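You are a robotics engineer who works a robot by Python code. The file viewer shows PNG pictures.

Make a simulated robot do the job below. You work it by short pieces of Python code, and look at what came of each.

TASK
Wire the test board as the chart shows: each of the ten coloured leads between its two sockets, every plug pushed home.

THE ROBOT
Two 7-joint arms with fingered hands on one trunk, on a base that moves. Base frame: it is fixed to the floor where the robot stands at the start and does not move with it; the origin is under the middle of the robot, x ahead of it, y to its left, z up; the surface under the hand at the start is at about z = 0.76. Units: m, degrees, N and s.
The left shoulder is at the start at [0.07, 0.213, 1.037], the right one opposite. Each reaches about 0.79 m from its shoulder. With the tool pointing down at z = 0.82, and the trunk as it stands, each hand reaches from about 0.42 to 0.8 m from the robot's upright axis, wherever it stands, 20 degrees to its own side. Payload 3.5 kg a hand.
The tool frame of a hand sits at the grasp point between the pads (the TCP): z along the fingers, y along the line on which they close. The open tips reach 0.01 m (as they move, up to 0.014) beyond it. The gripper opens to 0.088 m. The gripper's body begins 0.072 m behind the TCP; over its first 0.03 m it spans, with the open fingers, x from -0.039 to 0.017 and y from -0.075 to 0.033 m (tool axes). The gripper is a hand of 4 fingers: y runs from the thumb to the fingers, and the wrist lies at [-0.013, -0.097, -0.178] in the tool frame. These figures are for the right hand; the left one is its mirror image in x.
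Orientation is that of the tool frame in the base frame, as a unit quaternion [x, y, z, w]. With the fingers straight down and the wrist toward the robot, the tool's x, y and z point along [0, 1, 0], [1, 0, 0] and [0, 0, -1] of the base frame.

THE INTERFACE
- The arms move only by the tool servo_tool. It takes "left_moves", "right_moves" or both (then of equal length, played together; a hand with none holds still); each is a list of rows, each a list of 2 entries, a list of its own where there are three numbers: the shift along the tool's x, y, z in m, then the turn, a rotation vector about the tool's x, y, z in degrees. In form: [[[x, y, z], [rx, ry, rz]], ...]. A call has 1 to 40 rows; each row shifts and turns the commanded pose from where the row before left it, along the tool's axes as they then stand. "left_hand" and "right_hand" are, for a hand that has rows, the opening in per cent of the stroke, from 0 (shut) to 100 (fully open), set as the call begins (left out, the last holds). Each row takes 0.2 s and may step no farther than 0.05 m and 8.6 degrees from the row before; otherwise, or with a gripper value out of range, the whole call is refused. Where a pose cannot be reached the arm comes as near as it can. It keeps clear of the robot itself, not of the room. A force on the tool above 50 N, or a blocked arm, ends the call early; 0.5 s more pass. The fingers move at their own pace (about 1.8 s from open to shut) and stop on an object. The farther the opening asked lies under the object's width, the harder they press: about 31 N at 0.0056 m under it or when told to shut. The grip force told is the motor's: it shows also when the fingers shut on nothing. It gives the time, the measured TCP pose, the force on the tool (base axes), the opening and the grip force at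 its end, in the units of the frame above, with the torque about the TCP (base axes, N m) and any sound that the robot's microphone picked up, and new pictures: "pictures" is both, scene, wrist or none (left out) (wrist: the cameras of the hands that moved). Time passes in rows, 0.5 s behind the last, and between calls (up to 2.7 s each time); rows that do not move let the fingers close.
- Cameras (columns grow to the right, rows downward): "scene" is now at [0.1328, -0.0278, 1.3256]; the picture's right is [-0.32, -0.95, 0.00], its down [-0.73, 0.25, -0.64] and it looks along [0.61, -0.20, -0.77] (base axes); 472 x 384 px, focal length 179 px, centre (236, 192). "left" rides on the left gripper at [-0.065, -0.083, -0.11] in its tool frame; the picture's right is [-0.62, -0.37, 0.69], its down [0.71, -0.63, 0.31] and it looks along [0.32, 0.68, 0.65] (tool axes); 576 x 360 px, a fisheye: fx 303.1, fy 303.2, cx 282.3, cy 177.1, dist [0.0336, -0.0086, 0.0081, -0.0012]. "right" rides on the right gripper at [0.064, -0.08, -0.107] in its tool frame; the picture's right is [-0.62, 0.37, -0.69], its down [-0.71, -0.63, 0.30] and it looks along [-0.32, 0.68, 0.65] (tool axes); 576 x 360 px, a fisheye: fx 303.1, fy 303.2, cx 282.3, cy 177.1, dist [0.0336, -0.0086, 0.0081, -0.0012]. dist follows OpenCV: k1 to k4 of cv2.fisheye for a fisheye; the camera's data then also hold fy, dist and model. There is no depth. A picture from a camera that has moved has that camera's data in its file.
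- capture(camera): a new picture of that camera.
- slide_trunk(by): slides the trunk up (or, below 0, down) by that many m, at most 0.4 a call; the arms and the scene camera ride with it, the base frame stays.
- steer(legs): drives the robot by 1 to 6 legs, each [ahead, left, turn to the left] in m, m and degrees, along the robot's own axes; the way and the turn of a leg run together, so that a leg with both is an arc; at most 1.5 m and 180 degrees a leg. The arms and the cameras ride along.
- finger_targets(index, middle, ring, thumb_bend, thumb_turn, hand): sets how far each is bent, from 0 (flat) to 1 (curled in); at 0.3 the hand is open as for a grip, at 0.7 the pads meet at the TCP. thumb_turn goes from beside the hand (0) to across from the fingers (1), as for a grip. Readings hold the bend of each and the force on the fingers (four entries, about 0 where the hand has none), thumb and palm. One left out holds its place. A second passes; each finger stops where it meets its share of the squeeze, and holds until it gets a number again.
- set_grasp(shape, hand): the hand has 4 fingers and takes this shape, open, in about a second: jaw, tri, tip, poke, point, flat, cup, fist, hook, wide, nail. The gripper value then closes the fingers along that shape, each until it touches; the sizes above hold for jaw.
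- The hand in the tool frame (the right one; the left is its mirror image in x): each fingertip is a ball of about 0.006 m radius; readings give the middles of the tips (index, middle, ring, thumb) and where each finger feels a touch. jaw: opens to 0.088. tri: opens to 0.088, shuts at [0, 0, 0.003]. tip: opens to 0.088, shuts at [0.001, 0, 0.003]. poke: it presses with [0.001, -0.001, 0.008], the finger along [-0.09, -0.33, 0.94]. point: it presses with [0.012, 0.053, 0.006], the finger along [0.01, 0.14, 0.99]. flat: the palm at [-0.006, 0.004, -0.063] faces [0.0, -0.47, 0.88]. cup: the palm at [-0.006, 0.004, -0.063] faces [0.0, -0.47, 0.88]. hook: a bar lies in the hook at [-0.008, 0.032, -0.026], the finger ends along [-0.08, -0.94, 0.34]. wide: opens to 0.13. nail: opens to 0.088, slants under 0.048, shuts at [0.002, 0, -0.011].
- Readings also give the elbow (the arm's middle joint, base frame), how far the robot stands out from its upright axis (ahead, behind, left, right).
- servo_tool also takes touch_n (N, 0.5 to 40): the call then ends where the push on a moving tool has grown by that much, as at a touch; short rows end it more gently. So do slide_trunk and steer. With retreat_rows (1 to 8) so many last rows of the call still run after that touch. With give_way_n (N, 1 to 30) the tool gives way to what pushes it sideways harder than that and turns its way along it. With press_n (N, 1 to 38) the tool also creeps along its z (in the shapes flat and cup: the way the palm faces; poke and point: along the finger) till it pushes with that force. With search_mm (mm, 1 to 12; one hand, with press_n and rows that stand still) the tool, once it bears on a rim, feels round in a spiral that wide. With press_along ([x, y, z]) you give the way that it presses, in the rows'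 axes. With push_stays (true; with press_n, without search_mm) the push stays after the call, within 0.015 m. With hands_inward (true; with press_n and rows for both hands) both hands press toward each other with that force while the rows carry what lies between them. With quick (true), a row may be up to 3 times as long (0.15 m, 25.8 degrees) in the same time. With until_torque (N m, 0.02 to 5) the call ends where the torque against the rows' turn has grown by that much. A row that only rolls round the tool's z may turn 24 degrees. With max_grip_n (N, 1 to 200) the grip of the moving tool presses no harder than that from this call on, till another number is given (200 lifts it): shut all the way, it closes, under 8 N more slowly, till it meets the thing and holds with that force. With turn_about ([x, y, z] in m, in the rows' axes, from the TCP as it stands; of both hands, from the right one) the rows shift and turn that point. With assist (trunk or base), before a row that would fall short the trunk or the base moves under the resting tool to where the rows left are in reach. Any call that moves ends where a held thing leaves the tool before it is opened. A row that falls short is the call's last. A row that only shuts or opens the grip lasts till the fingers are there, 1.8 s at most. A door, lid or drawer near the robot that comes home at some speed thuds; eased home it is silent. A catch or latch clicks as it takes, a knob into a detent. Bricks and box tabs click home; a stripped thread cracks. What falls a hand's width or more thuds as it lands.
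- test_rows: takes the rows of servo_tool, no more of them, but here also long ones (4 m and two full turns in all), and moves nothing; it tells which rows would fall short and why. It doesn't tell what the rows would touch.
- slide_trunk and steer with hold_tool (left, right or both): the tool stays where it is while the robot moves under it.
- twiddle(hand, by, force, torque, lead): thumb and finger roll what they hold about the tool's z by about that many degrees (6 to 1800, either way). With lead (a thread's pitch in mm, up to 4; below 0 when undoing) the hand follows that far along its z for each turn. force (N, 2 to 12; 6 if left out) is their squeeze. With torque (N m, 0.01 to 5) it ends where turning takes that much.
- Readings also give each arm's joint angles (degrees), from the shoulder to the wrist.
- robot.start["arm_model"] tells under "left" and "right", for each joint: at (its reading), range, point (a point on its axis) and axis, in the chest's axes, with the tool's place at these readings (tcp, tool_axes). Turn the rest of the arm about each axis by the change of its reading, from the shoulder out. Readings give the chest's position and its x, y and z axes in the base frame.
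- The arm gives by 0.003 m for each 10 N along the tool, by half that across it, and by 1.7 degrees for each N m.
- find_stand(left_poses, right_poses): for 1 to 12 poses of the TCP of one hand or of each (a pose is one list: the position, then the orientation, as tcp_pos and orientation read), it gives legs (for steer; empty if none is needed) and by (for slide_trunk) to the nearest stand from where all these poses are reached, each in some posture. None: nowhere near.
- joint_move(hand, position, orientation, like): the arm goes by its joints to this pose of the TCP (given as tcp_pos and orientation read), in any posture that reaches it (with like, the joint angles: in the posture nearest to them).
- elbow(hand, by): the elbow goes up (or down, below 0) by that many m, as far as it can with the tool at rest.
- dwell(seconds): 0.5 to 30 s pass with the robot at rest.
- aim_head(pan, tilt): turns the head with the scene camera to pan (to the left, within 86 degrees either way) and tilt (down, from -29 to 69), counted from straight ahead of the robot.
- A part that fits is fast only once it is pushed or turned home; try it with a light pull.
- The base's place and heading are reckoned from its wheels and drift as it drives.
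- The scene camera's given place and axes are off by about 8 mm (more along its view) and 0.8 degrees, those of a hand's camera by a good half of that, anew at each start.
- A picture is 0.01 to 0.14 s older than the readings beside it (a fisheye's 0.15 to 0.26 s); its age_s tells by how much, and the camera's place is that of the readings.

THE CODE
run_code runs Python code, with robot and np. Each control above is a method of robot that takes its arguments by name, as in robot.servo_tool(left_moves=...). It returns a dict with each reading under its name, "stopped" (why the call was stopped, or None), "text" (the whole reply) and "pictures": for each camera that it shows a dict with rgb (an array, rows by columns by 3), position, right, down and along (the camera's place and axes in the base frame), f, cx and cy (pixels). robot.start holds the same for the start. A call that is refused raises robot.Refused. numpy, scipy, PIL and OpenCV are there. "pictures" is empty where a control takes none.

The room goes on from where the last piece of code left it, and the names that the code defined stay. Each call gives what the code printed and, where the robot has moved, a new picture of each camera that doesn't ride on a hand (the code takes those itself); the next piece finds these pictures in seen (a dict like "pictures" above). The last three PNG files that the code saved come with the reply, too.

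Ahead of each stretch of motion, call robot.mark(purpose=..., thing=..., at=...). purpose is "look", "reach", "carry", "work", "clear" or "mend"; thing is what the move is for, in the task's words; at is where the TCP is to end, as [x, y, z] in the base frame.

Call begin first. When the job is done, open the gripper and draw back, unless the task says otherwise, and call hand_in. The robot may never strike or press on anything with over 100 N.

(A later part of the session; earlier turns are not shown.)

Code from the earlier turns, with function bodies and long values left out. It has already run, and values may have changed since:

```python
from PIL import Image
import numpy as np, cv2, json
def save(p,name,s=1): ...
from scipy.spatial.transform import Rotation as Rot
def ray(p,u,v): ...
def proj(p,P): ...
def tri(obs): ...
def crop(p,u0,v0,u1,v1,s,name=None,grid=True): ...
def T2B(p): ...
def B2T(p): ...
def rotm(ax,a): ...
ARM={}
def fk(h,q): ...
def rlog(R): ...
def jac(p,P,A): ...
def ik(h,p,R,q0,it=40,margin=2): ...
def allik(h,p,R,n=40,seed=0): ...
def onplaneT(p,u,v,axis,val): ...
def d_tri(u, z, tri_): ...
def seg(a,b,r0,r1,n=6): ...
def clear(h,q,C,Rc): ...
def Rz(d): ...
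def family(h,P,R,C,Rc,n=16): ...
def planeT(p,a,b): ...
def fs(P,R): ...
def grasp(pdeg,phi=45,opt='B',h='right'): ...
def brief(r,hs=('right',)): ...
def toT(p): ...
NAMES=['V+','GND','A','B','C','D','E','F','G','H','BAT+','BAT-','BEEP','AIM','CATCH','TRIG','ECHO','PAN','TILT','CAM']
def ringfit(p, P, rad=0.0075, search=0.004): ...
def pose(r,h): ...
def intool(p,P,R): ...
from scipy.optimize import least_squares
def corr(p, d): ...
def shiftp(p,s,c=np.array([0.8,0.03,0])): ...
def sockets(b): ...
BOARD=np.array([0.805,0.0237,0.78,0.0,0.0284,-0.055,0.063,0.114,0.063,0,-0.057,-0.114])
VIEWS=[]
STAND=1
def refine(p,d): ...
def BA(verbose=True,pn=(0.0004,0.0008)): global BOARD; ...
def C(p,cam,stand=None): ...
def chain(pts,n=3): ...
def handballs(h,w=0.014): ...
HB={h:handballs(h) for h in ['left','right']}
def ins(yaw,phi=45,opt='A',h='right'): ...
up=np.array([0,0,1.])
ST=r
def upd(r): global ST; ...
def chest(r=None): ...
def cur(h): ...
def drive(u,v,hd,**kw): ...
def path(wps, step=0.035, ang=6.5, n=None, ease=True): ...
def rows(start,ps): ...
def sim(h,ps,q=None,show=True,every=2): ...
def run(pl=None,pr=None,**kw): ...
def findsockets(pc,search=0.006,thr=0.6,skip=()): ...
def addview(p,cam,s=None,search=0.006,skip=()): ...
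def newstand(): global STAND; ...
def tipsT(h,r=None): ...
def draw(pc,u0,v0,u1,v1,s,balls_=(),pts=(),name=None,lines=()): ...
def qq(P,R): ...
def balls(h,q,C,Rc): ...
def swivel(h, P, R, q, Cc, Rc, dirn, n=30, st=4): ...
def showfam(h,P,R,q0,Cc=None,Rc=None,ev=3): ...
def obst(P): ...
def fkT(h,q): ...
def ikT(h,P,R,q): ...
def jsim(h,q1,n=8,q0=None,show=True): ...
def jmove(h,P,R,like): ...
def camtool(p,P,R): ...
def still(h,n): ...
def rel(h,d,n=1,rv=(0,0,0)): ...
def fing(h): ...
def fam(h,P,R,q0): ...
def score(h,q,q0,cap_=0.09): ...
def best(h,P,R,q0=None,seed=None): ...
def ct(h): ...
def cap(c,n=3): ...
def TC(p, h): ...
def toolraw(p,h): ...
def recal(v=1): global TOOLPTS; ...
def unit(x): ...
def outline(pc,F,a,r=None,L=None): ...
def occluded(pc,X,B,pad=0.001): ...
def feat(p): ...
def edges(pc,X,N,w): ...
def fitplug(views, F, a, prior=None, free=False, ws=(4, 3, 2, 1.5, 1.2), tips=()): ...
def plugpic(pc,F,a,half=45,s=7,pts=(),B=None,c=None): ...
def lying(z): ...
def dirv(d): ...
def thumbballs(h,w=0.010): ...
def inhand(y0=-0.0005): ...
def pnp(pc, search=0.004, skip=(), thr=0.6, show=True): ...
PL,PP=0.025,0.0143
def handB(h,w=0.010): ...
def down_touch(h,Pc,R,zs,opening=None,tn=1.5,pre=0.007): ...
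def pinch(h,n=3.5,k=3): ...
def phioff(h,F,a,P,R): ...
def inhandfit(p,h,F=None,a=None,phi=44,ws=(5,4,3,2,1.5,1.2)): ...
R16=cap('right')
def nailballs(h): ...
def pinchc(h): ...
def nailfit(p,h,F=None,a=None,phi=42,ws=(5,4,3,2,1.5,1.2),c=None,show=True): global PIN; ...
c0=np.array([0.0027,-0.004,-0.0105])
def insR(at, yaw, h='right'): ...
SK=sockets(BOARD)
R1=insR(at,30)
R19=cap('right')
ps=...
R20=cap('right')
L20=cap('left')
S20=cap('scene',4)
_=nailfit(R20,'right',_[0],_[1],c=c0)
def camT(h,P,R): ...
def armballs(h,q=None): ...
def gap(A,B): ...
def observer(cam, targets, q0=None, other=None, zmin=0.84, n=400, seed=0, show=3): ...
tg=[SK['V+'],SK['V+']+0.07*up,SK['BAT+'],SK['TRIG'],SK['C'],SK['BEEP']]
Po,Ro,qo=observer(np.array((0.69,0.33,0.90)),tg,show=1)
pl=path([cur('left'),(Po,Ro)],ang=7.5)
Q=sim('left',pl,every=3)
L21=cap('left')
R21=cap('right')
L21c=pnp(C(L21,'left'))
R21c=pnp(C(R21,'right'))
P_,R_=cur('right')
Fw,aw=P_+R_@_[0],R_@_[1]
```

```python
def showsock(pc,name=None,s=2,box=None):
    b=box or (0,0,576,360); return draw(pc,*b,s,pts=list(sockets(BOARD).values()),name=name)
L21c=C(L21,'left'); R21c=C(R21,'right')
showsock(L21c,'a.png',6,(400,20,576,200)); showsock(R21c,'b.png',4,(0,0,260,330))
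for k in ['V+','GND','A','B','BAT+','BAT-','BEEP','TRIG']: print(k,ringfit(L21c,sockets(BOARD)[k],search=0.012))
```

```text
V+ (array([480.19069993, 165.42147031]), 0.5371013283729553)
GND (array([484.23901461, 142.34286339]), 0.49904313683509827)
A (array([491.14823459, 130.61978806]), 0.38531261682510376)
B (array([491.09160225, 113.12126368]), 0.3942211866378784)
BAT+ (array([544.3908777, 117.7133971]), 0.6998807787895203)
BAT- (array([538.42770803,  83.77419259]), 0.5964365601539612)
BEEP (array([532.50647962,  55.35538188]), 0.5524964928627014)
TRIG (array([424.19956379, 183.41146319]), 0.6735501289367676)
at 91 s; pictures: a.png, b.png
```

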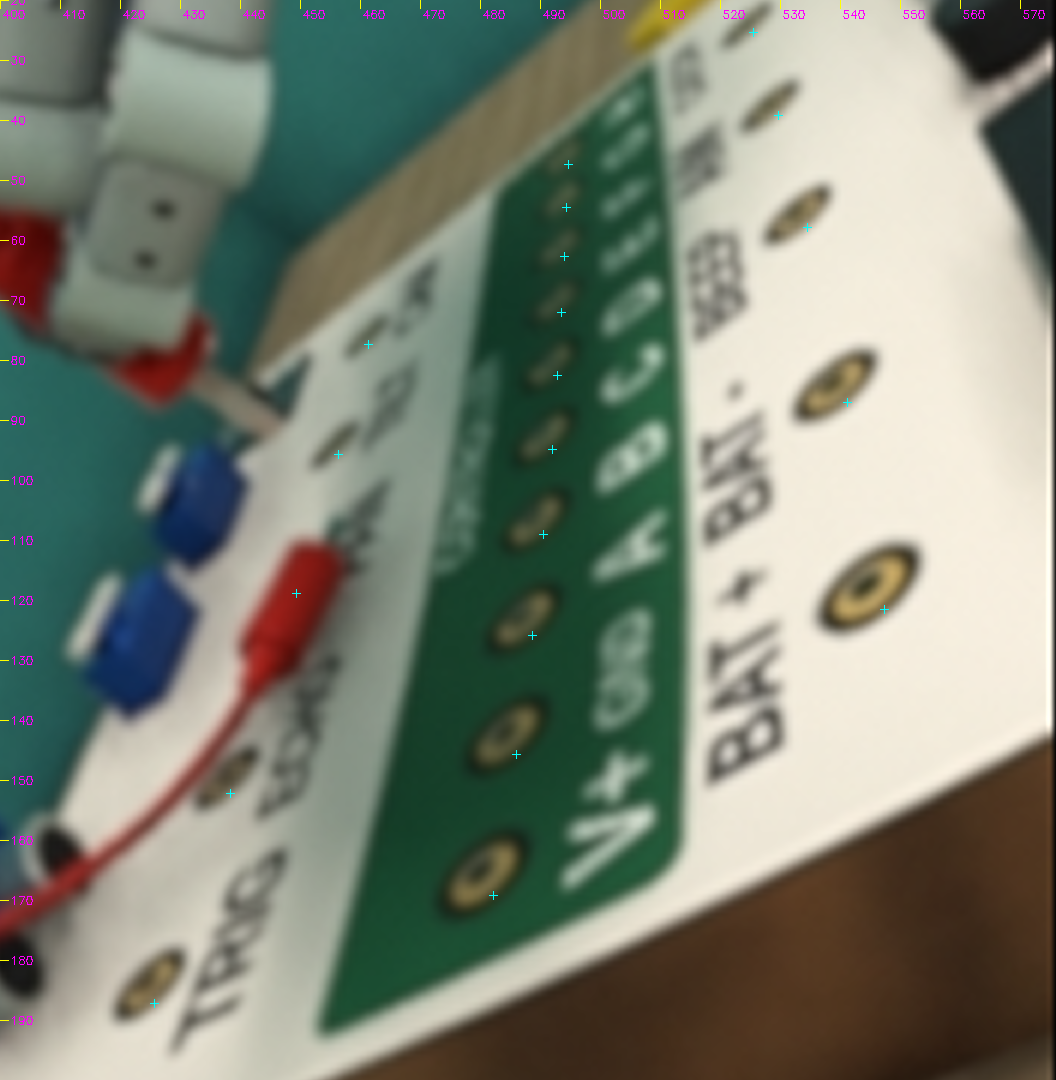

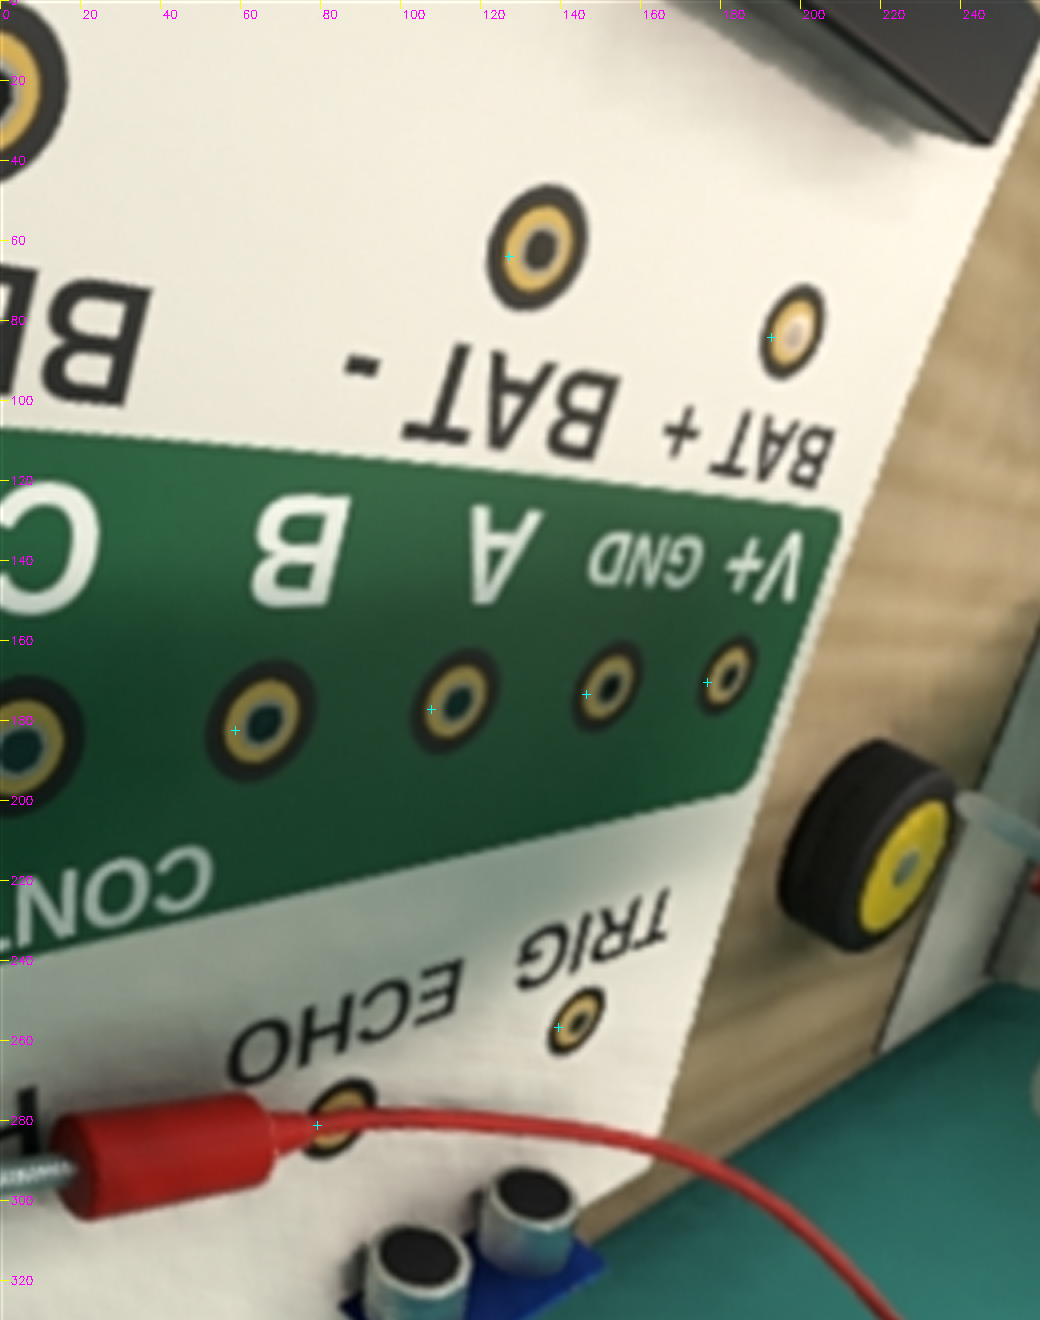

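```python
def ringfit(p,P,search=0.004,green=None):
    H,W=p['rgb'].shape[:2]; c=proj(p,P)
    if not(4<c[0]<W-5 and 4<c[1]<H-5): return None
    A=np.column_stack([proj(p,P+[1e-3,0,0])-c,proj(p,P+[0,1e-3,0])-c])/1e-3; Ai=np.linalg.inv(A); sv=np.linalg.svd(A)[1]
    if sv[1]*0.0045<0.9: return None
    z=4; hw=int(sv[0]*0.0065+2); sr=int(np.ceil(search*sv[0]))+1
    g=np.arange(-hw*z,hw*z+1)/z; X,Y=np.meshgrid(g,g); rr=np.hypot(Ai[0,0]*X+Ai[0,1]*Y,Ai[1,0]*X+Ai[1,1]*Y)
    green=abs(P[0]-BOARD[0])<0.02 if green is None else green
    t=np.where(rr<0.002,0.08,np.where(rr<0.0045,0.75,np.where(rr<0.0065,0.13,0.16 if green else 0.95))).astype(np.float32)
    t=cv2.GaussianBlur(t,(0,0),0.95*z); mask=(rr<0.0068+0.6/sv[1]).astype(np.float32)
    n=(hw+sr)*z; M=np.array([[1/z,0,c[0]-n/z],[0,1/z,c[1]-n/z]])
    im=cv2.warpAffine(p['rgb'][...,0].astype(np.float32),M,(2*n+1,2*n+1),flags=cv2.INTER_CUBIC|cv2.WARP_INVERSE_MAP,borderMode=cv2.BORDER_REPLICATE)
    sc=np.nan_to_num(cv2.matchTemplate(im,t,cv2.TM_CCOEFF_NORMED,mask=mask),nan=-1,posinf=-1,neginf=-1)
    i,j=np.unravel_index(sc[1:-1,1:-1].argmax(),(sc.shape[0]-2,sc.shape[1]-2)); i+=1; j+=1
    di=0.5*(sc[i-1,j]-sc[i+1,j])/(sc[i-1,j]-2*sc[i,j]+sc[i+1,j]-1e-9); dj=0.5*(sc[i,j-1]-sc[i,j+1])/(sc[i,j-1]-2*sc[i,j]+sc[i,j+1]-1e-9)
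    return c+np.array([j+np.clip(dj,-1,1)-sr*z,i+np.clip(di,-1,1)-sr*z])/z,float(sc[i,j])
def findsockets(pc,search=0.005,thr=0.85,skip=()):
    sk=sockets(BOARD); o={}
    for k in NAMES:
        if k in skip: continue
        f=ringfit(pc,sk[k],search)
        if f and f[1]>thr: o[k]=tuple(f[0])
    while len(o)>=3:
        ks=list(o); X=np.array([sk[k] for k in ks]); U=np.array([o[k] for k in ks])
        s=least_squares(lambda d:np.r_[((proj(corr(pc,d),X)-U)/0.2).ravel(),d[:3]/0.004,d[3:]/0.002],np.zeros(6),x_scale=1e-3,loss='soft_l1')
        e=np.linalg.norm(proj(corr(pc,s.x),X)-U,axis=1)
        if e.max()<0.5: break
        o.pop(ks[e.argmax()])
    return o
def addview(p,cam=None,s=None,search=0.005,skip=()):
    cam=cam or p['cam']; o=findsockets(C(p,cam),search,0.85,skip); print(cam,'sockets',len(o))
    if len(o)>=3:
        pt=toT(p); pt['rgb']=None; VIEWS.append(dict(cam=cam,p=pt,stand=STAND,obs=o,s=s or 0.15))
    return o
def pnp(pc,search=0.004,skip=(),thr=0.85,show=True):
    o=findsockets(pc,search,thr,skip); sk=sockets(BOARD)
    if not o: print('pnp none'); return pc
    ks=list(o); X=np.array([sk[k] for k in ks]); U=np.array([o[k] for k in ks])
    s=least_squares(lambda d:np.r_[((proj(corr(pc,d),X)-U)/0.12).ravel(),d[:3]/0.002,d[3:]/0.0008],np.zeros(6),x_scale=1e-3,loss='soft_l1',f_scale=2)
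    q=corr(pc,s.x); q['socks']=ks
    if show: print('pnp',len(ks),'rms %.2f'%np.sqrt(((proj(q,X)-U)**2).mean()),np.round(s.x[3:]*1e3,1),np.round(np.degrees(s.x[:3]),2))
    return q
print({k:(lambda f:f and round(f[1],2))(ringfit(L21c,sockets(BOARD)[k],0.005)) for k in NAMES})
VIEWS.pop(); addview(L21);addview(R21);addview(R19);addview(R16,skip=('H',)); recal(2)
```

```text
{'V+': 0.93, 'GND': 0.96, 'A': 0.96, 'B': 0.97, 'C': 0.98, 'D': 0.98, 'E': 0.98, 'F': 0.97, 'G': 0.96, 'H': None, 'BAT+': 0.89, 'BAT-': 0.94, 'BEEP': 0.97, 'AIM': 0.96, 'CATCH': 0.97, 'TRIG': 0.95, 'ECHO': 0.94, 'PAN': 0.53, 'TILT': 0.91, 'CAM': None}
left sockets 16
right sockets 4
right sockets 7
right sockets 7
scene [ 0.07 -0.14 -0.06] [-6.4 -3.5 12.8] sd [3.7 3.3 2.1]
left [-0.46 -0.21 -0.24] [ 1.5  1.3 -8.4] sd [0.5 0.5 0.8]
right [ 0.01 -0.25 -0.07] [ -3.9  -0.6 -14.4] sd [0.4 0.3 0.6]
board [ 0.7897  0.0291  0.7958  0.0096  0.028  -0.0539  0.062   0.1118  0.0618
  0.     -0.0559 -0.112 ] sd [0.4 0.4 0.5]
{0: array([0.0035, 0.0016, 0.002 ]), 1: array([0.0015, 0.0014, 0.0026]), 2: array([0., 0., 0.])}
('right', 19, 0.05, [0.1, -0.2, -0.3], [0.04, -0.04, 0.01])
('left', 5, 0.11, [0.5, 0.1, 0.3], [-0.01, 0.01, 0.01])
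('scene', 20, 0.09, [0.1, -0.0, 0.1], [0.01, 0.03, -0.0])
('left', 16, 0.09, [0.0, 0.0, 0.0], [0.01, -0.01, -0.02])
('left', 14, 0.06, [0.9, -0.3, -0.1], [0.06, 0.2, -0.03])
('right', 10, 0.06, [0.3, 0.7, 0.2], [-0.03, 0.04, -0.2])
('right', 12, 0.05, [1.0, 0.4, 0.0], [-0.01, 0.01, -0.06])
('right', 3, 0.04, [-0.2, 0.3, -0.2], [-0.03, -0.04, -0.0])
('left', 15, 0.04, [-0.2, 0.3, -0.0], [-0.07, -0.03, 0.03])
('right', 11, 0.04, [-0.1, -0.0, -0.1], [-0.0, 0.0, 0.03])
('right', 19, 0.05, [-0.1, -0.4, 0.7], [0.05, 0.04, 0.04])
('left', 15, 0.04, [-0.2, 0.3, -0.0], [-0.06, -0.03, 0.03])
('left', 8, 0.04, [0.0, -0.1, 0.4], [0.01, -0.04, -0.04])
('right', 15, 0.05, [-0.4, -0.3, -0.1], [0.03, 0.05, 0.05])
('left', 16, 0.14, [-0.8, 0.0, -1.0], [-0.02, -0.07, -0.01])
('right', 4, 0.03, [-0.3, 0.3, 0.0], [-0.05, -0.03, -0.0])
('right', 7, 0.03, [0.1, 0.1, -0.6], [-0.06, -0.01, 0.02])
('right', 7, 0.04, [-0.6, -0.3, -0.0], [0.03, -0.08, 0.06])
('scene', 'tip', [0.0, 0.4])
('scene', 'tip', [-0.5, -0.2])
('scene', 'tip', [-0.2, -0.3])
('scene', 'tip', [-0.1, 0.2])
('left', 'tip', [-0.5, -0.1])
('left', 'tip', [-0.4, -0.9])
('left', 'tip', [0.2, -0.1])
('left', 'tip', [-1.0, -2.3])
('right', 'tip', [0.7, 0.9])
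('right', 'tip', [2.2, -4.7])
('right', 'tip', [-0.3, -0.8])
('right', 'tip', [0.8, -1.9])
('right', 'tip', [-0.7, -0.2])
('right', 'tip', [2.7, 0.3])
('left', 'tip', [0.9, 0.8])
('left', 'tip', [-2.2, -0.5])
at 91 s; pictures: none, as the robot has not moved
```

```python
SK=sockets(BOARD)
L21c=pnp(C(L21,'left'));R21c=pnp(C(R21,'right'))
def handocc(h):
    P,R=cur(h); c=pinchc(h); s=1 if h=='right' else -1
    b=np.vstack([nailballs('right')+[0,c[1]+0.004,0,0],chain([(0.003,c[1]+0.0105,-0.0105,0.0055),(0.004,c[1]+0.019,-0.021,0.008),(0.006,c[1]+0.032,-0.033,0.009),(0.008,0.022,-0.058,0.012)],5),
      chain([(-0.0067,-0.003,-0.0385,0.006),(-0.008,0.007,-0.027,0.008),(-0.009,0.025,-0.028,0.009)],4),chain([(-0.0216,-0.0054,-0.042,0.006),(-0.022,0.005,-0.03,0.008),(-0.023,0.023,-0.031,0.009)],4)])
    b[:,0]*=s; return np.c_[b[:,:3]@R.T+P,b[:,3]]
tp=[(R21c,238.7,199.3),(L21c,446.5,91.5)]
tip,e=tri(tp); print(tip,e); fc,e=tri([(R21c,263,212.6),(L21c,429.5,80)]); print(fc,e,np.linalg.norm(tip-fc))
B_=handocc('right')
Fw,aw,q=fitplug([(R21c,B_),(L21c,B_)],fc,tip-fc,tips=tp,ws=(2,1.5,1.2),free=True); print(Fw,aw,q,'tip',Fw+PP*aw,'socket',SK['V+'])
P_,R_=cur('right'); at_=R_.T@aw; print('in tool',R_.T@(Fw-P_),at_,np.degrees(np.arctan2(at_[2],at_[0])),np.degrees(np.arcsin(at_[1])))
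Image.fromarray(np.hstack([plugpic(R21c,Fw,aw,45,7,B=B_),plugpic(L21c,Fw,aw,45,7,B=B_)])).save('b.png')
```

```text
pnp 15 rms 0.15 [-0.8  0.1 -1. ] [-0.01 -0.07 -0.01]
pnp 4 rms 0.03 [-0.3  0.4 -0. ] [-0.03 -0.03 -0.01]
[0.78063741 0.13432299 0.84760702] [array([0.2, 0.4]), array([0.3, 0.1])]
[0.78208079 0.13760693 0.8615805 ] [array([0.9, 1.3]), array([1.1, 0.4])] 0.014426564070936423
r,L [0.00520055 0.02489855]
[0.78210873 0.13773831 0.86128164] [-0.1121913  -0.24061459 -0.964115  ] [(26, 26), (9, 9)] tip [0.78050439 0.13429752 0.84749479] socket [0.78854099 0.15491038 0.79575872]
in tool [ 0.01485833 -0.0034666  -0.00235432] [ 0.8953125  -0.01407504  0.44521614] 26.439990538322725 -0.8064670378757263
at 91 s; pictures: b.png
```

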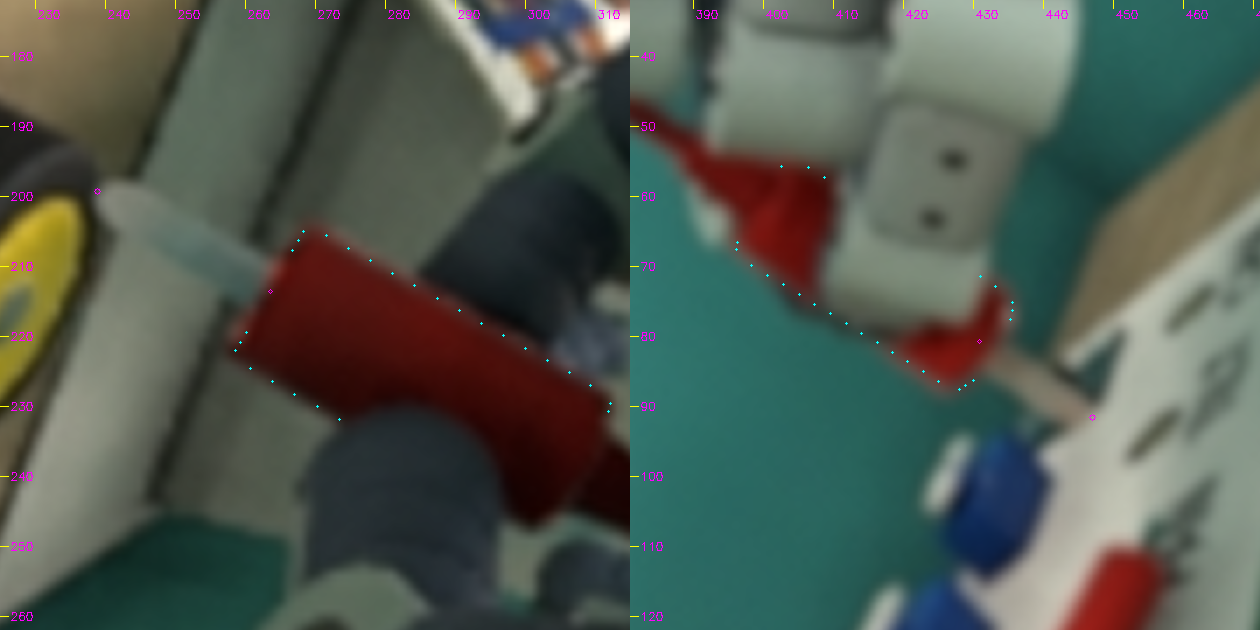

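```python
PR=0.0052
Ft=R_.T@(Fw-P_); at=at_.copy(); tipt=Ft+PP*at
def aphi(phi,skew=0,h='right'):
    f,s=np.radians(phi),np.radians(skew); return np.array([np.cos(f)*np.cos(s)*(1 if h=='right' else -1),np.sin(s),np.sin(f)*np.cos(s)])
R2_=insR(aphi(40,-0.8),40)
Ph=SK['V+']+0.005*up-R2_@tipt
ps=path([cur('right'),(Ph+0.015*up,R2_),(Ph,R2_)],step=0.012,ang=4); Q=sim('right',ps,show=False)
r=run(pr=ps); fing('right')
def measure(h='right',name='b.png',tp=None,half=40,s=8,pts=(),fit=True):
    global Rp,Lp,Fw,aw
    o='left' if h=='right' else 'right'; P,R=cur(h); ph=cap(h); po=cap(o); A_=pnp(C(ph,h),search=0.003); B2=pnp(C(po,o),search=0.003)
    Rp,Lp=(A_,B2) if h=='right' else (B2,A_)
    # the holding hand's pose as its own camera, seated on the board, gives it
    t=TC(ph,h); Rw=np.column_stack([A_['right'],A_['down'],A_['along']])@np.column_stack([t['right'],t['down'],t['along']]).T; Pw=A_['position']-Rw@t['position']
    Fw,aw=Pw+Rw@Ft,Rw@at; B_=handocc(h)
    if fit: Fw,aw,q=fitplug([(A_,B_),(B2,B_)],Fw,aw,ws=(3,2,1.5,1.2),prior=lambda F,a:[(Rw.T@(F-Pw)-Ft)[1]/0.001,(Rw.T@a)[1]/0.05]); print(q)
    b=Rw.T@aw; print('tip',np.round(Fw+PP*aw,4),'axis',np.round(aw,3),'phi %.1f skew %.1f'%(np.degrees(np.arctan2(b[2],abs(b[0]))),np.degrees(np.arcsin(b[1]))),'tool F',np.round(Rw.T@(Fw-Pw),4),'pose diff',np.round((Pw-P)*1e3,1))
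    Image.fromarray(np.hstack([plugpic(p,Fw,aw,half,s,B=B_,pts=pts,c=proj(p,Fw+0.004*aw)) for p in (A_,B2)])).save(name)
    return Pw,Rw
Pw,Rw=measure(pts=[SK['V+']]); print(np.round((Fw+PP*aw-SK['V+'])*1e3,2))
```

```text
right clear {'chart': 0.095, 'sheet': 0.192, 'rwall': 0.187, 'bwall': 0.178} end q [  97.   -8.   10.   79.  -47.    4. -129.]
t 92.2 stopped None base [0.2982, -0.0469, -12.1] chest [0.3017, -0.0473, 1.1771]
right T [0.797  0.1678 0.8243] F [0.3, 0.6, 0.5] w 0.0037 gf 5.4 q [97.4, -8.1, 10.1, 79.5, -47.2, 4.5, -129.1] elbT [ 0.67  -0.107  1.187]
  err right [-0.8  1.  -0.3] [ 0.4  0.1 -0.1]
right ff [6.7, 0.1, 0.1, 0.0, 6.6, 0.0] tips [0.0028, 0.0047, -0.0096] [0.0033, -0.0139, -0.011] ['right_touch: [[0.0031, 0.0022, -0.0107], -, -, [0.0038, -0.0094, -0.0112]]']
pnp 5 rms 0.10 [ 0.2  1.1 -0.5] [ 0.07  0.02 -0.03]
pnp 14 rms 0.14 [-0.6  0.4 -1.3] [ 0.   -0.06  0.02]
[(24, 24), (11, 7)]
tip [0.7881 0.1539 0.8019] axis [-0.202 -0.233 -0.951] phi 22.1 skew -4.1 tool F [ 0.0154 -0.0037 -0.0031] pose diff [1.2 0.  1.1]
[-0.44 -0.98  6.15]
at 93 s; pictures: scene, b.png
```

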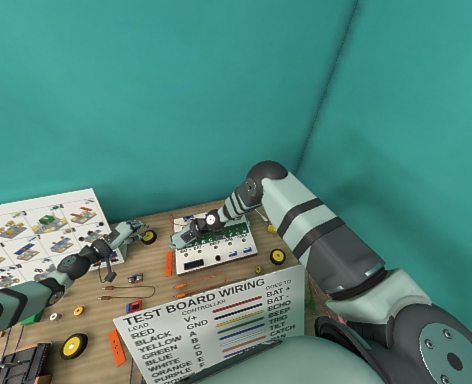

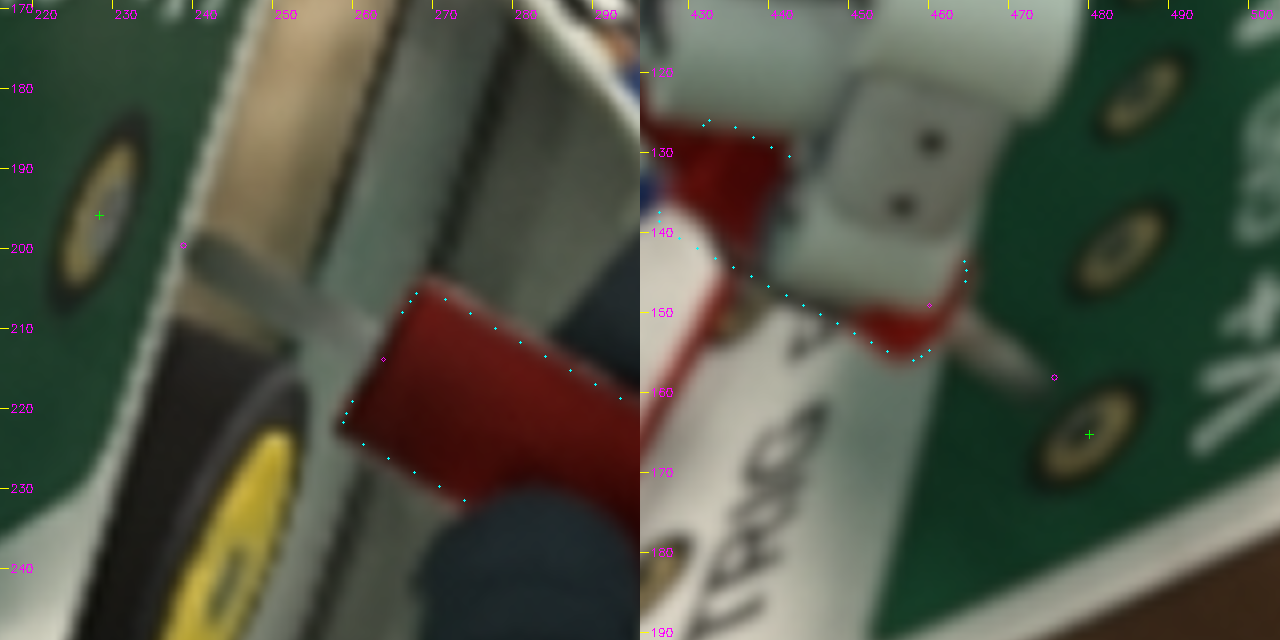

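```python
tp=[(Rp,239.2,199.2),(Lp,475.4,160.4)]; tip,e=tri(tp); print(np.round((tip-SK['V+'])*1e3,2),e)
B_=handocc('right'); Fw,aw,q=fitplug([(Rp,B_),(Lp,B_)],Pw+Rw@Ft,Rw@at,tips=tp,ws=(2,1.5,1.2)); b=Rw.T@aw; print(aw,np.degrees(np.arctan2(b[2],b[0])),np.degrees(np.arcsin(b[1])))
# aim so that the centre of the pin's round end meets the mouth
c=tip-0.0016*aw; d=SK['V+']-c; d[2]=0; print('shift',d*1e3)
robot.mark(purpose='work',thing='red plug into V+',at=list(T2B(cur('right')[0]-0.02*up)))
P_,R_=cur('right'); dz=tip[2]-SK['V+'][2]
ps=[(P_+d-up*(dz-0.002)*t,R_) for t in (0.5,1)]+[(P_+d-up*(dz-0.002+0.001*k),R_) for k in range(1,4)]
ps+=[(ps[-1][0]+aw*0.001*k,R_) for k in range(1,7)]
r=run(pr=ps,touch_n=2.0); fing('right'); print(r['right_torque'])
Pw,Rw=measure(pts=[SK['V+']],fit=False)
```

```text
[-0.21  0.99  5.69] [array([0. , 0.1]), array([0.1, 0. ])]
[-0.19001912 -0.15715596 -0.9691206 ] 25.578626226128243 -1.1694526676764423
shift [-0.09346519 -1.23984991  0.        ]
t 95.5 stopped stopped in row 9 (right hand): the force on the tool changed by as much as was asked; the commanded pose now lies on the row's line, as far along as the tool got base [0.2982, -0.0469, -12.1] chest [0.3016, -0.0473, 1.1771]
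right T [0.7963 0.1662 0.8167] F [0.2, 0.1, 1.4] w 0.0037 gf 5.3 q [96.0, -8.1, 9.8, 78.6, -47.4, 4.7, -129.6] elbT [ 0.67  -0.107  1.178]
  err right [0.5 0.6 4.9] [0. 0. 0.]
right ff [6.7, 0.0, 0.0, 0.1, 6.3, 0.0] tips [0.0028, 0.0047, -0.0096] [0.0027, -0.0155, -0.0104] ['right_touch: [[0.0027, 0.0011, -0.0095], -, -, [0.0023, -0.0114, -0.0116]]']
[-0.02, 0.0, 0.03]
pnp 4 rms 0.06 [-0.7  1.2 -1. ] [ 0.13  0.04 -0.03]
pnp 7 rms 0.08 [-1.   0.3 -1.2] [ 0.06 -0.01  0.1 ]
tip [0.7875 0.1544 0.7931] axis [-0.184 -0.143 -0.972] phi 26.4 skew -0.8 tool F [ 0.0149 -0.0035 -0.0024] pose diff [ 0.5 -0.   0.2]
at 96 s; pictures: scene, b.png
```

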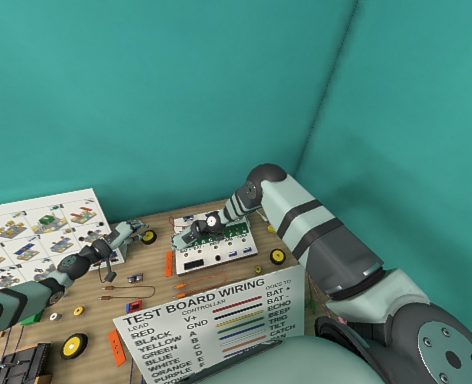

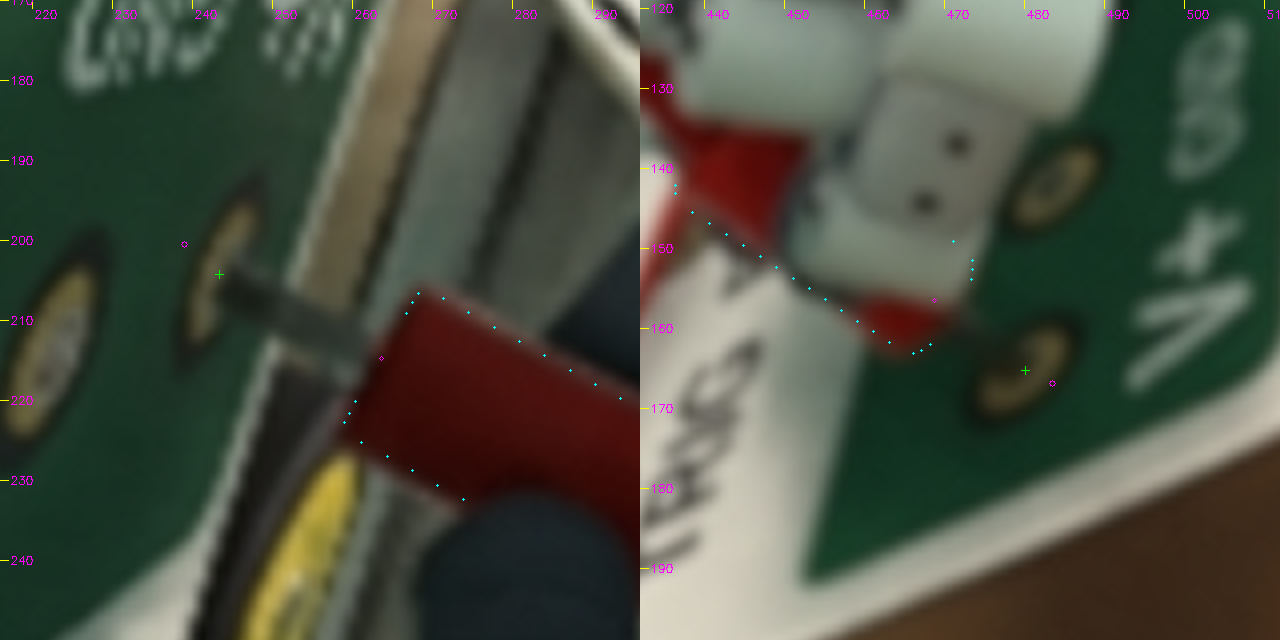

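```python
gp=Pw+Rw@(Ft-0.0143*at+np.array([0,-0.0008,0])); d=SK['V+']-gp; d[2]=0; print('shift',d*1e3)
def dnv(h): return [float(x) for x in cur(h)[1].T@(-up)]
z0=cur('right')[0][2]
r=run(pr=rel('right',d,5),press_n=3,press_along=dnv('right')); fing('right'); print(r['right_torque'],'sank',z0-cur('right')[0][2])
Pw,Rw=measure(pts=[SK['V+']],fit=True)
```

```text
shift [-4.68256571 -2.98232919  0.        ]
t 97.1 stopped None base [0.2983, -0.0469, -12.1] chest [0.3016, -0.0473, 1.1772]
right T [0.7925 0.1634 0.8156] F [1.4, 0.1, 1.7] w 0.0037 gf 5.1 q [96.1, -7.9, 9.4, 79.9, -47.9, 5.5, -130.5] elbT [ 0.671 -0.106  1.179]
  err right [ 0.8  0.1 -1.1] [ 0.1  0.1 -0.1]
right ff [6.8, 0.1, 0.0, 0.0, 7.1, 0.1] tips [0.0028, 0.0047, -0.0096] [0.0027, -0.0155, -0.0104] ['right_touch: [[0.0029, 0.0005, -0.0103], -, -, [0.0018, -0.0101, -0.0113]]']
[-0.01, 0.01, -0.02] sank 0.0010999999999999899
pnp 4 rms 0.11 [-0.1  0.7  0.2] [ 0.02 -0.03 -0.02]
pnp 6 rms 0.05 [-0.7  0.5 -0.7] [0.1  0.02 0.04]
[(27, 26), (9, 8)]
tip [0.7885 0.154  0.7917] axis [-0.001 -0.034 -0.999] phi 38.6 skew -2.7 tool F [ 0.0129 -0.0044 -0.0005] pose diff [ 0.1 -0.1  0.1]
at 97 s; pictures: scene, b.png
```

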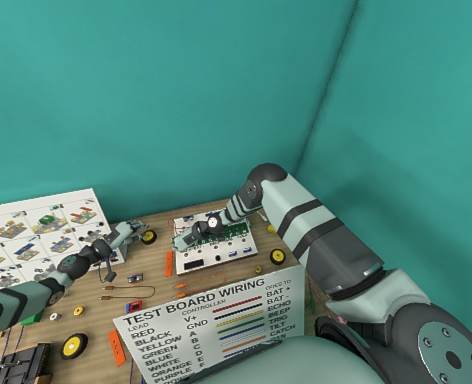

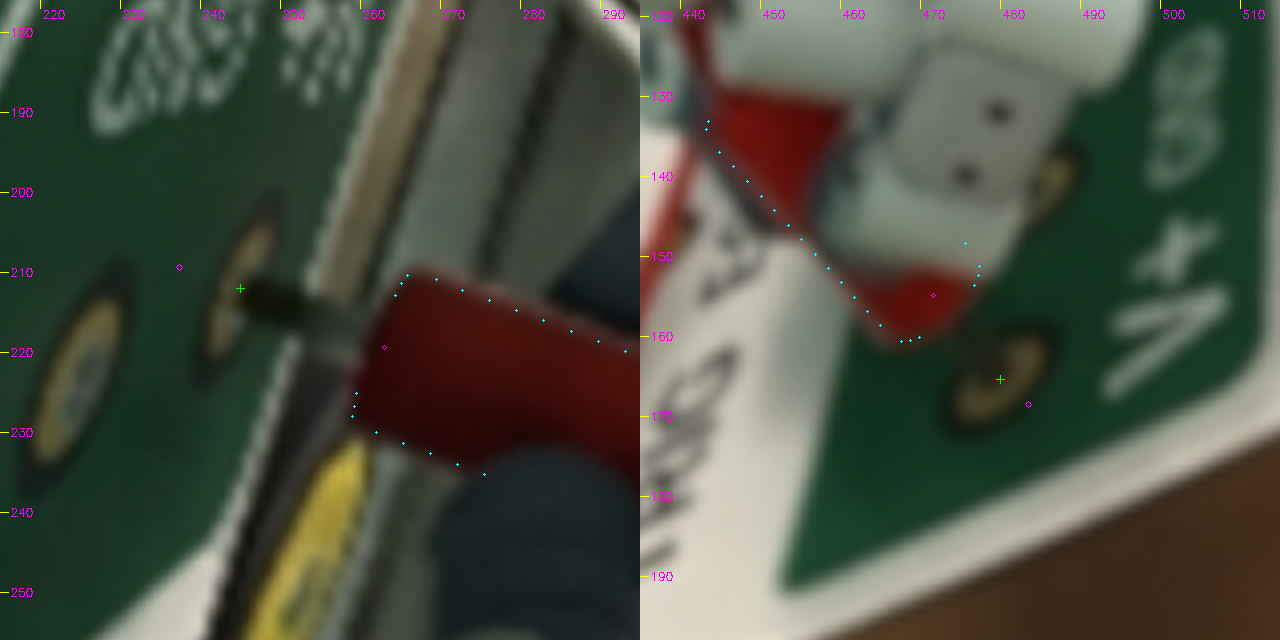

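```python
def heard(r): return [l for l in r['text'].split('\n') if l.startswith('heard')]
z0=cur('right')[0][2]
r=run(pr=rel('right',(0,0.0004,-0.0135),9),touch_n=7); fing('right'); print(heard(r),r['right_torque'],'sank',z0-cur('right')[0][2])
Ft=Rw.T@(Fw-Pw); at=Rw.T@aw
Pw,Rw=measure(pts=[SK['V+']],fit=True); print('face above board',Fw[2]-BOARD[2])
```

```text
t 99.6 stopped stopped in row 9 (right hand): the force on the tool changed by as much as was asked; the commanded pose now lies on the row's line, as far along as the tool got base [0.2983, -0.0469, -12.1] chest [0.3015, -0.0476, 1.1771]
right T [0.7923 0.1642 0.8081] F [1.5, 0.0, 2.9] w 0.0034 gf 4.8 q [94.8, -8.2, 9.3, 78.5, -47.8, 5.4, -130.5] elbT [ 0.672 -0.106  1.171]
  err right [-0.1  0.4  6. ] [-0.1 -0.1  0.1]
right ff [7.4, 0.1, 0.1, 0.1, 9.0, 0.0] tips [0.0028, 0.0049, -0.0087] [0.0012, -0.0138, -0.0106] ['right_touch: [[0.0027, 0.0021, -0.009], -, -, [0.0021, -0.0089, -0.0117]]']
[] [-0.01, 0.01, 0.01] sank 0.007499999999999951
pnp 4 rms 0.07 [-0.3  1.   0. ] [-0.02 -0.04 -0.01]
pnp 5 rms 0.04 [-0.1  0.8 -0.2] [ 0.03  0.01 -0.03]
[(22, 22), (10, 10)]
tip [0.7898 0.1577 0.7861] axis [ 0.043  0.038 -0.998] phi 43.1 skew -1.0 tool F [ 0.0108 -0.0035 -0.0005] pose diff [0.4 0.2 0.2]
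face above board 0.004605949191628933
at 100 s; pictures: scene, b.png
```

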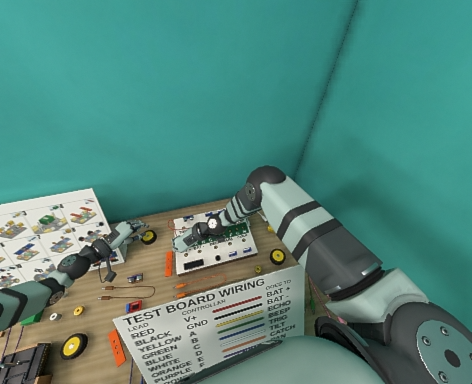

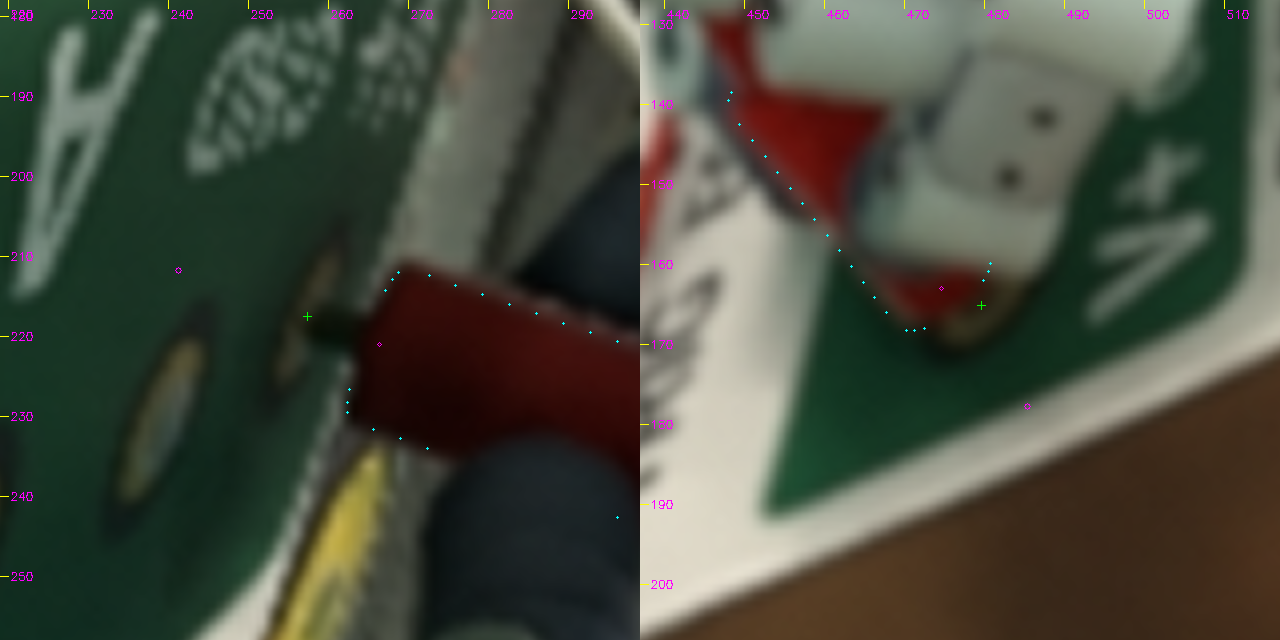

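```python
z0=cur('right')[0][2]
r=run(pr=rel('right',(0.0008,0.0005,0),3),max_grip_n=10); fing('right')
r=run(pr=still('right',6),press_n=11,press_along=dnv('right')); fing('right'); print(heard(r),r['right_torque'],'sank',z0-cur('right')[0][2])
Ft=Rw.T@(Fw-Pw); at=Rw.T@aw
Pw,Rw=measure(pts=[SK['V+']],fit=True); print('face above board',Fw[2]-BOARD[2])
```

```text
t 100.3 stopped None base [0.2983, -0.0469, -12.1] chest [0.3015, -0.0475, 1.1771]
right T [0.7924 0.1645 0.8081] F [1.8, -1.1, 3.4] w 0.0034 gf 10.2 q [94.7, -8.1, 9.3, 78.5, -47.8, 5.4, -130.5] elbT [ 0.672 -0.106  1.171]
  err right [-0.8 -0.2  0. ] [0. 0. 0.]
right ff [10.5, 0.0, 0.1, 0.0, 12.0, 0.1] tips [0.004, 0.0054, -0.0099] [0.0012, -0.0138, -0.0106] ['right_touch: [[0.0042, 0.0012, -0.0098], -, -, [0.0012, -0.01, -0.0113]]']
t 101.7 stopped None base [0.2982, -0.0469, -12.1] chest [0.2995, -0.0469, 1.176]
right T [0.7931 0.1649 0.8071] F [-0.7, -1.8, 10.5] w 0.0035 gf 10.1 q [94.1, -8.2, 9.3, 77.6, -47.9, 5.2, -130.4] elbT [ 0.674 -0.107  1.17 ]
  err right [ 0.7  0.4 -1. ] [ 0.  -0.1 -0. ]
right ff [12.2, 0.0, 0.0, 0.1, 14.4, 0.0] tips [0.004, 0.0054, -0.0099] [0.0003, -0.014, -0.0121] ['right_touch: [[0.0042, 0.0008, -0.0096], -, -, [0.0003, -0.0104, -0.0117]]']
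[] [-0.08, 0.09, -0.01] sank 0.0010000000000000009
pnp 3 rms 0.12 [ 0.4 -0.3  0.3] [-0.21  0.06  0.03]
pnp 5 rms 0.03 [-0.1  0.5  0. ] [ 0.02 -0.   -0.01]
[(22, 22), (11, 10)]
tip [0.7897 0.1577 0.7861] axis [ 0.038  0.032 -0.999] phi 42.5 skew -1.2 tool F [ 0.0102 -0.0036 -0.002 ] pose diff [ 0.2  0.1 -0. ]
face above board 0.004575975507054353
at 102 s; pictures: scene, b.png
```

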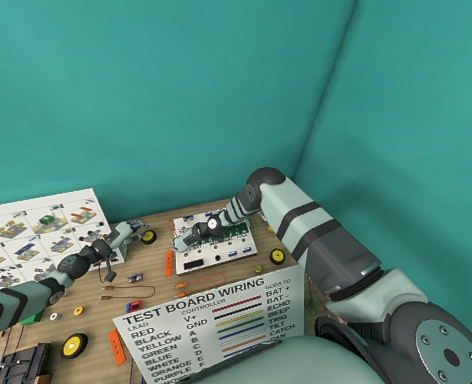

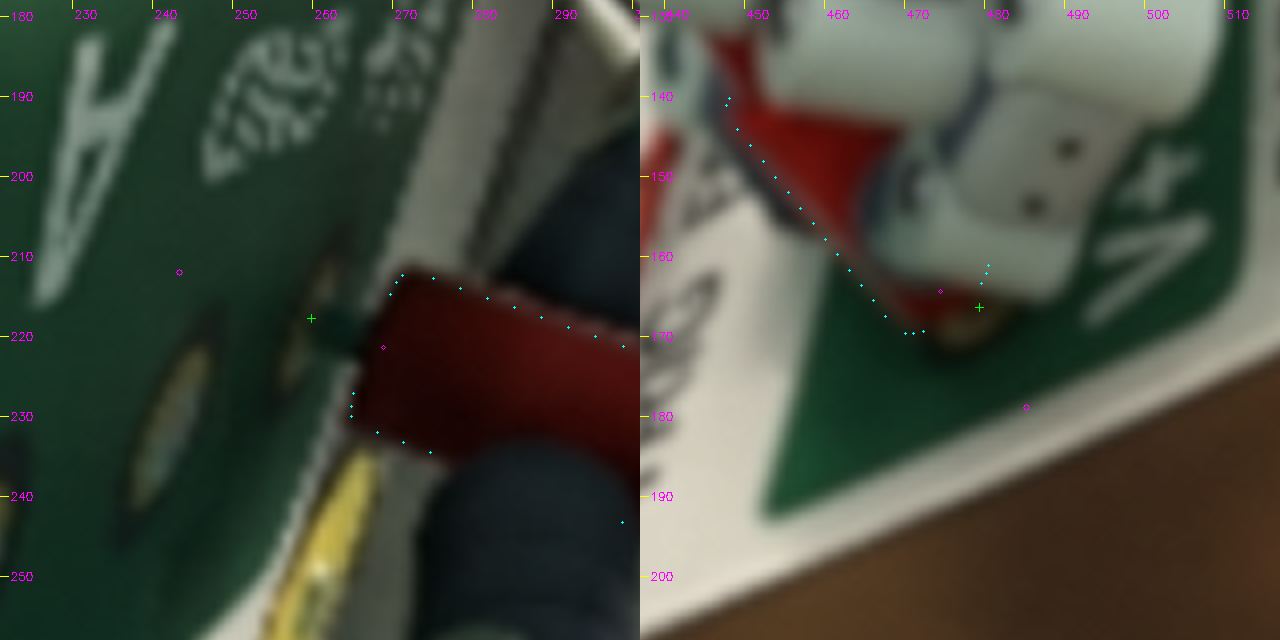

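```python
def facegap(h='right'):
    p=pnp(C(cap(h),h),search=0.003,show=False); return p
out=[]
for k in range(3):
    r=upd(robot.servo_tool(right_moves=rows(cur('right'),rel('right',(0,0,0.002),1)+[rel('right',(0,0,0.002),1)[0]]*3)))
    print(np.round(cur('right')[0],4),r['right_contact_force'],r['right_finger forces'],heard(r),[l for l in r['text'].split('\n') if 'mean' in l]); out.append(crop(cap('right'),235,190,295,245,8))
Image.fromarray(np.hstack(out)).save('a.png')
```

```text
[0.792  0.1646 0.8075] [-0.1, -0.1, 5.5] [11.8, 0.0, 0.0, 0.0, 13.3, 0.0] [] ['left_mean force: [0.13, 0.08, 0.12]', 'right_mean force: [-0.18, -1.08, 5.69]']
[0.7921 0.1645 0.8078] [-0.4, 0.1, 4.3] [12.1, 0.0, 0.1, 0.1, 12.3, 0.0] [] ['left_mean force: [-0.05, -0.11, 0.1]', 'right_mean force: [-0.36, -0.06, 3.98]']
[0.7942 0.1645 0.8089] [0.3, 0.9, 1.6] [12.1, 0.1, 0.0, 0.0, 10.9, 0.0] [] ['left_mean force: [-0.07, 0.17, 0.01]', 'right_mean force: [-0.06, 1.01, 1.77]']
at 104 s; pictures: scene, a.png
```

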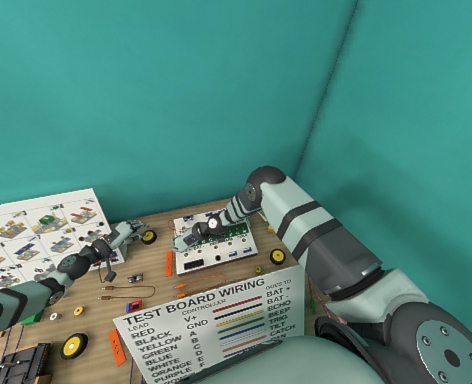

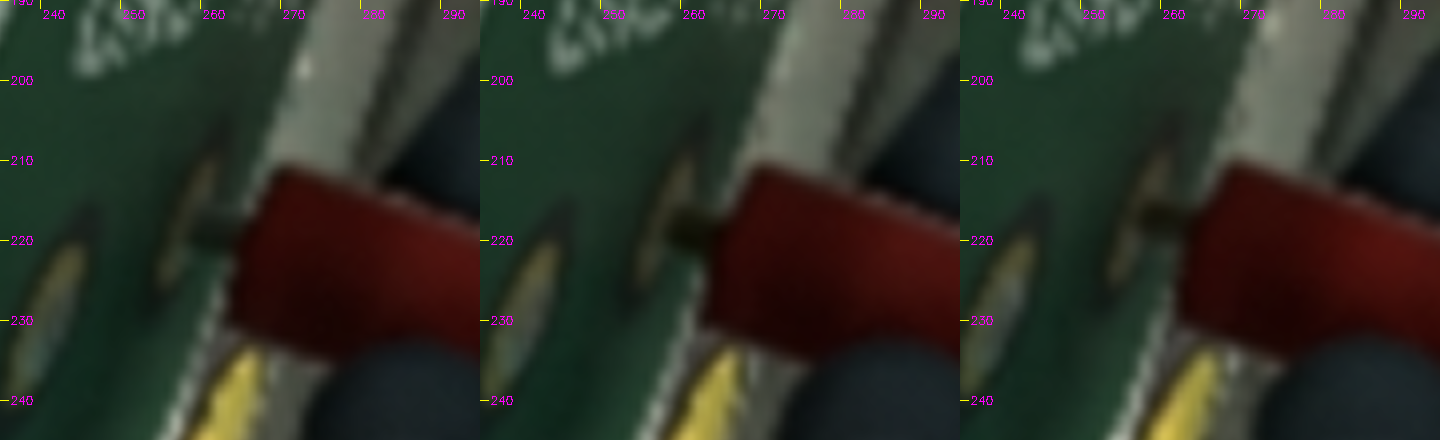

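```python
out=[]
for k in range(3):
    r=upd(robot.servo_tool(right_moves=rows(cur('right'),[rel('right',(0,0,0.0018),1)[0]]*4)))
    print(np.round(cur('right')[0],4),r['right_mean force'],r['right_finger forces'],heard(r)); out.append(crop(cap('right'),235,190,295,245,8))
    if r['right_mean force'][2]<-1.5: break
Image.fromarray(np.hstack(out)).save('a.png')
```

```text
[0.7934 0.1635 0.8099] [0.44, 0.22, -2.85] [10.6, 0.0, 0.1, 0.0, 10.5, 0.0] []
at 105 s; pictures: scene, a.png
```

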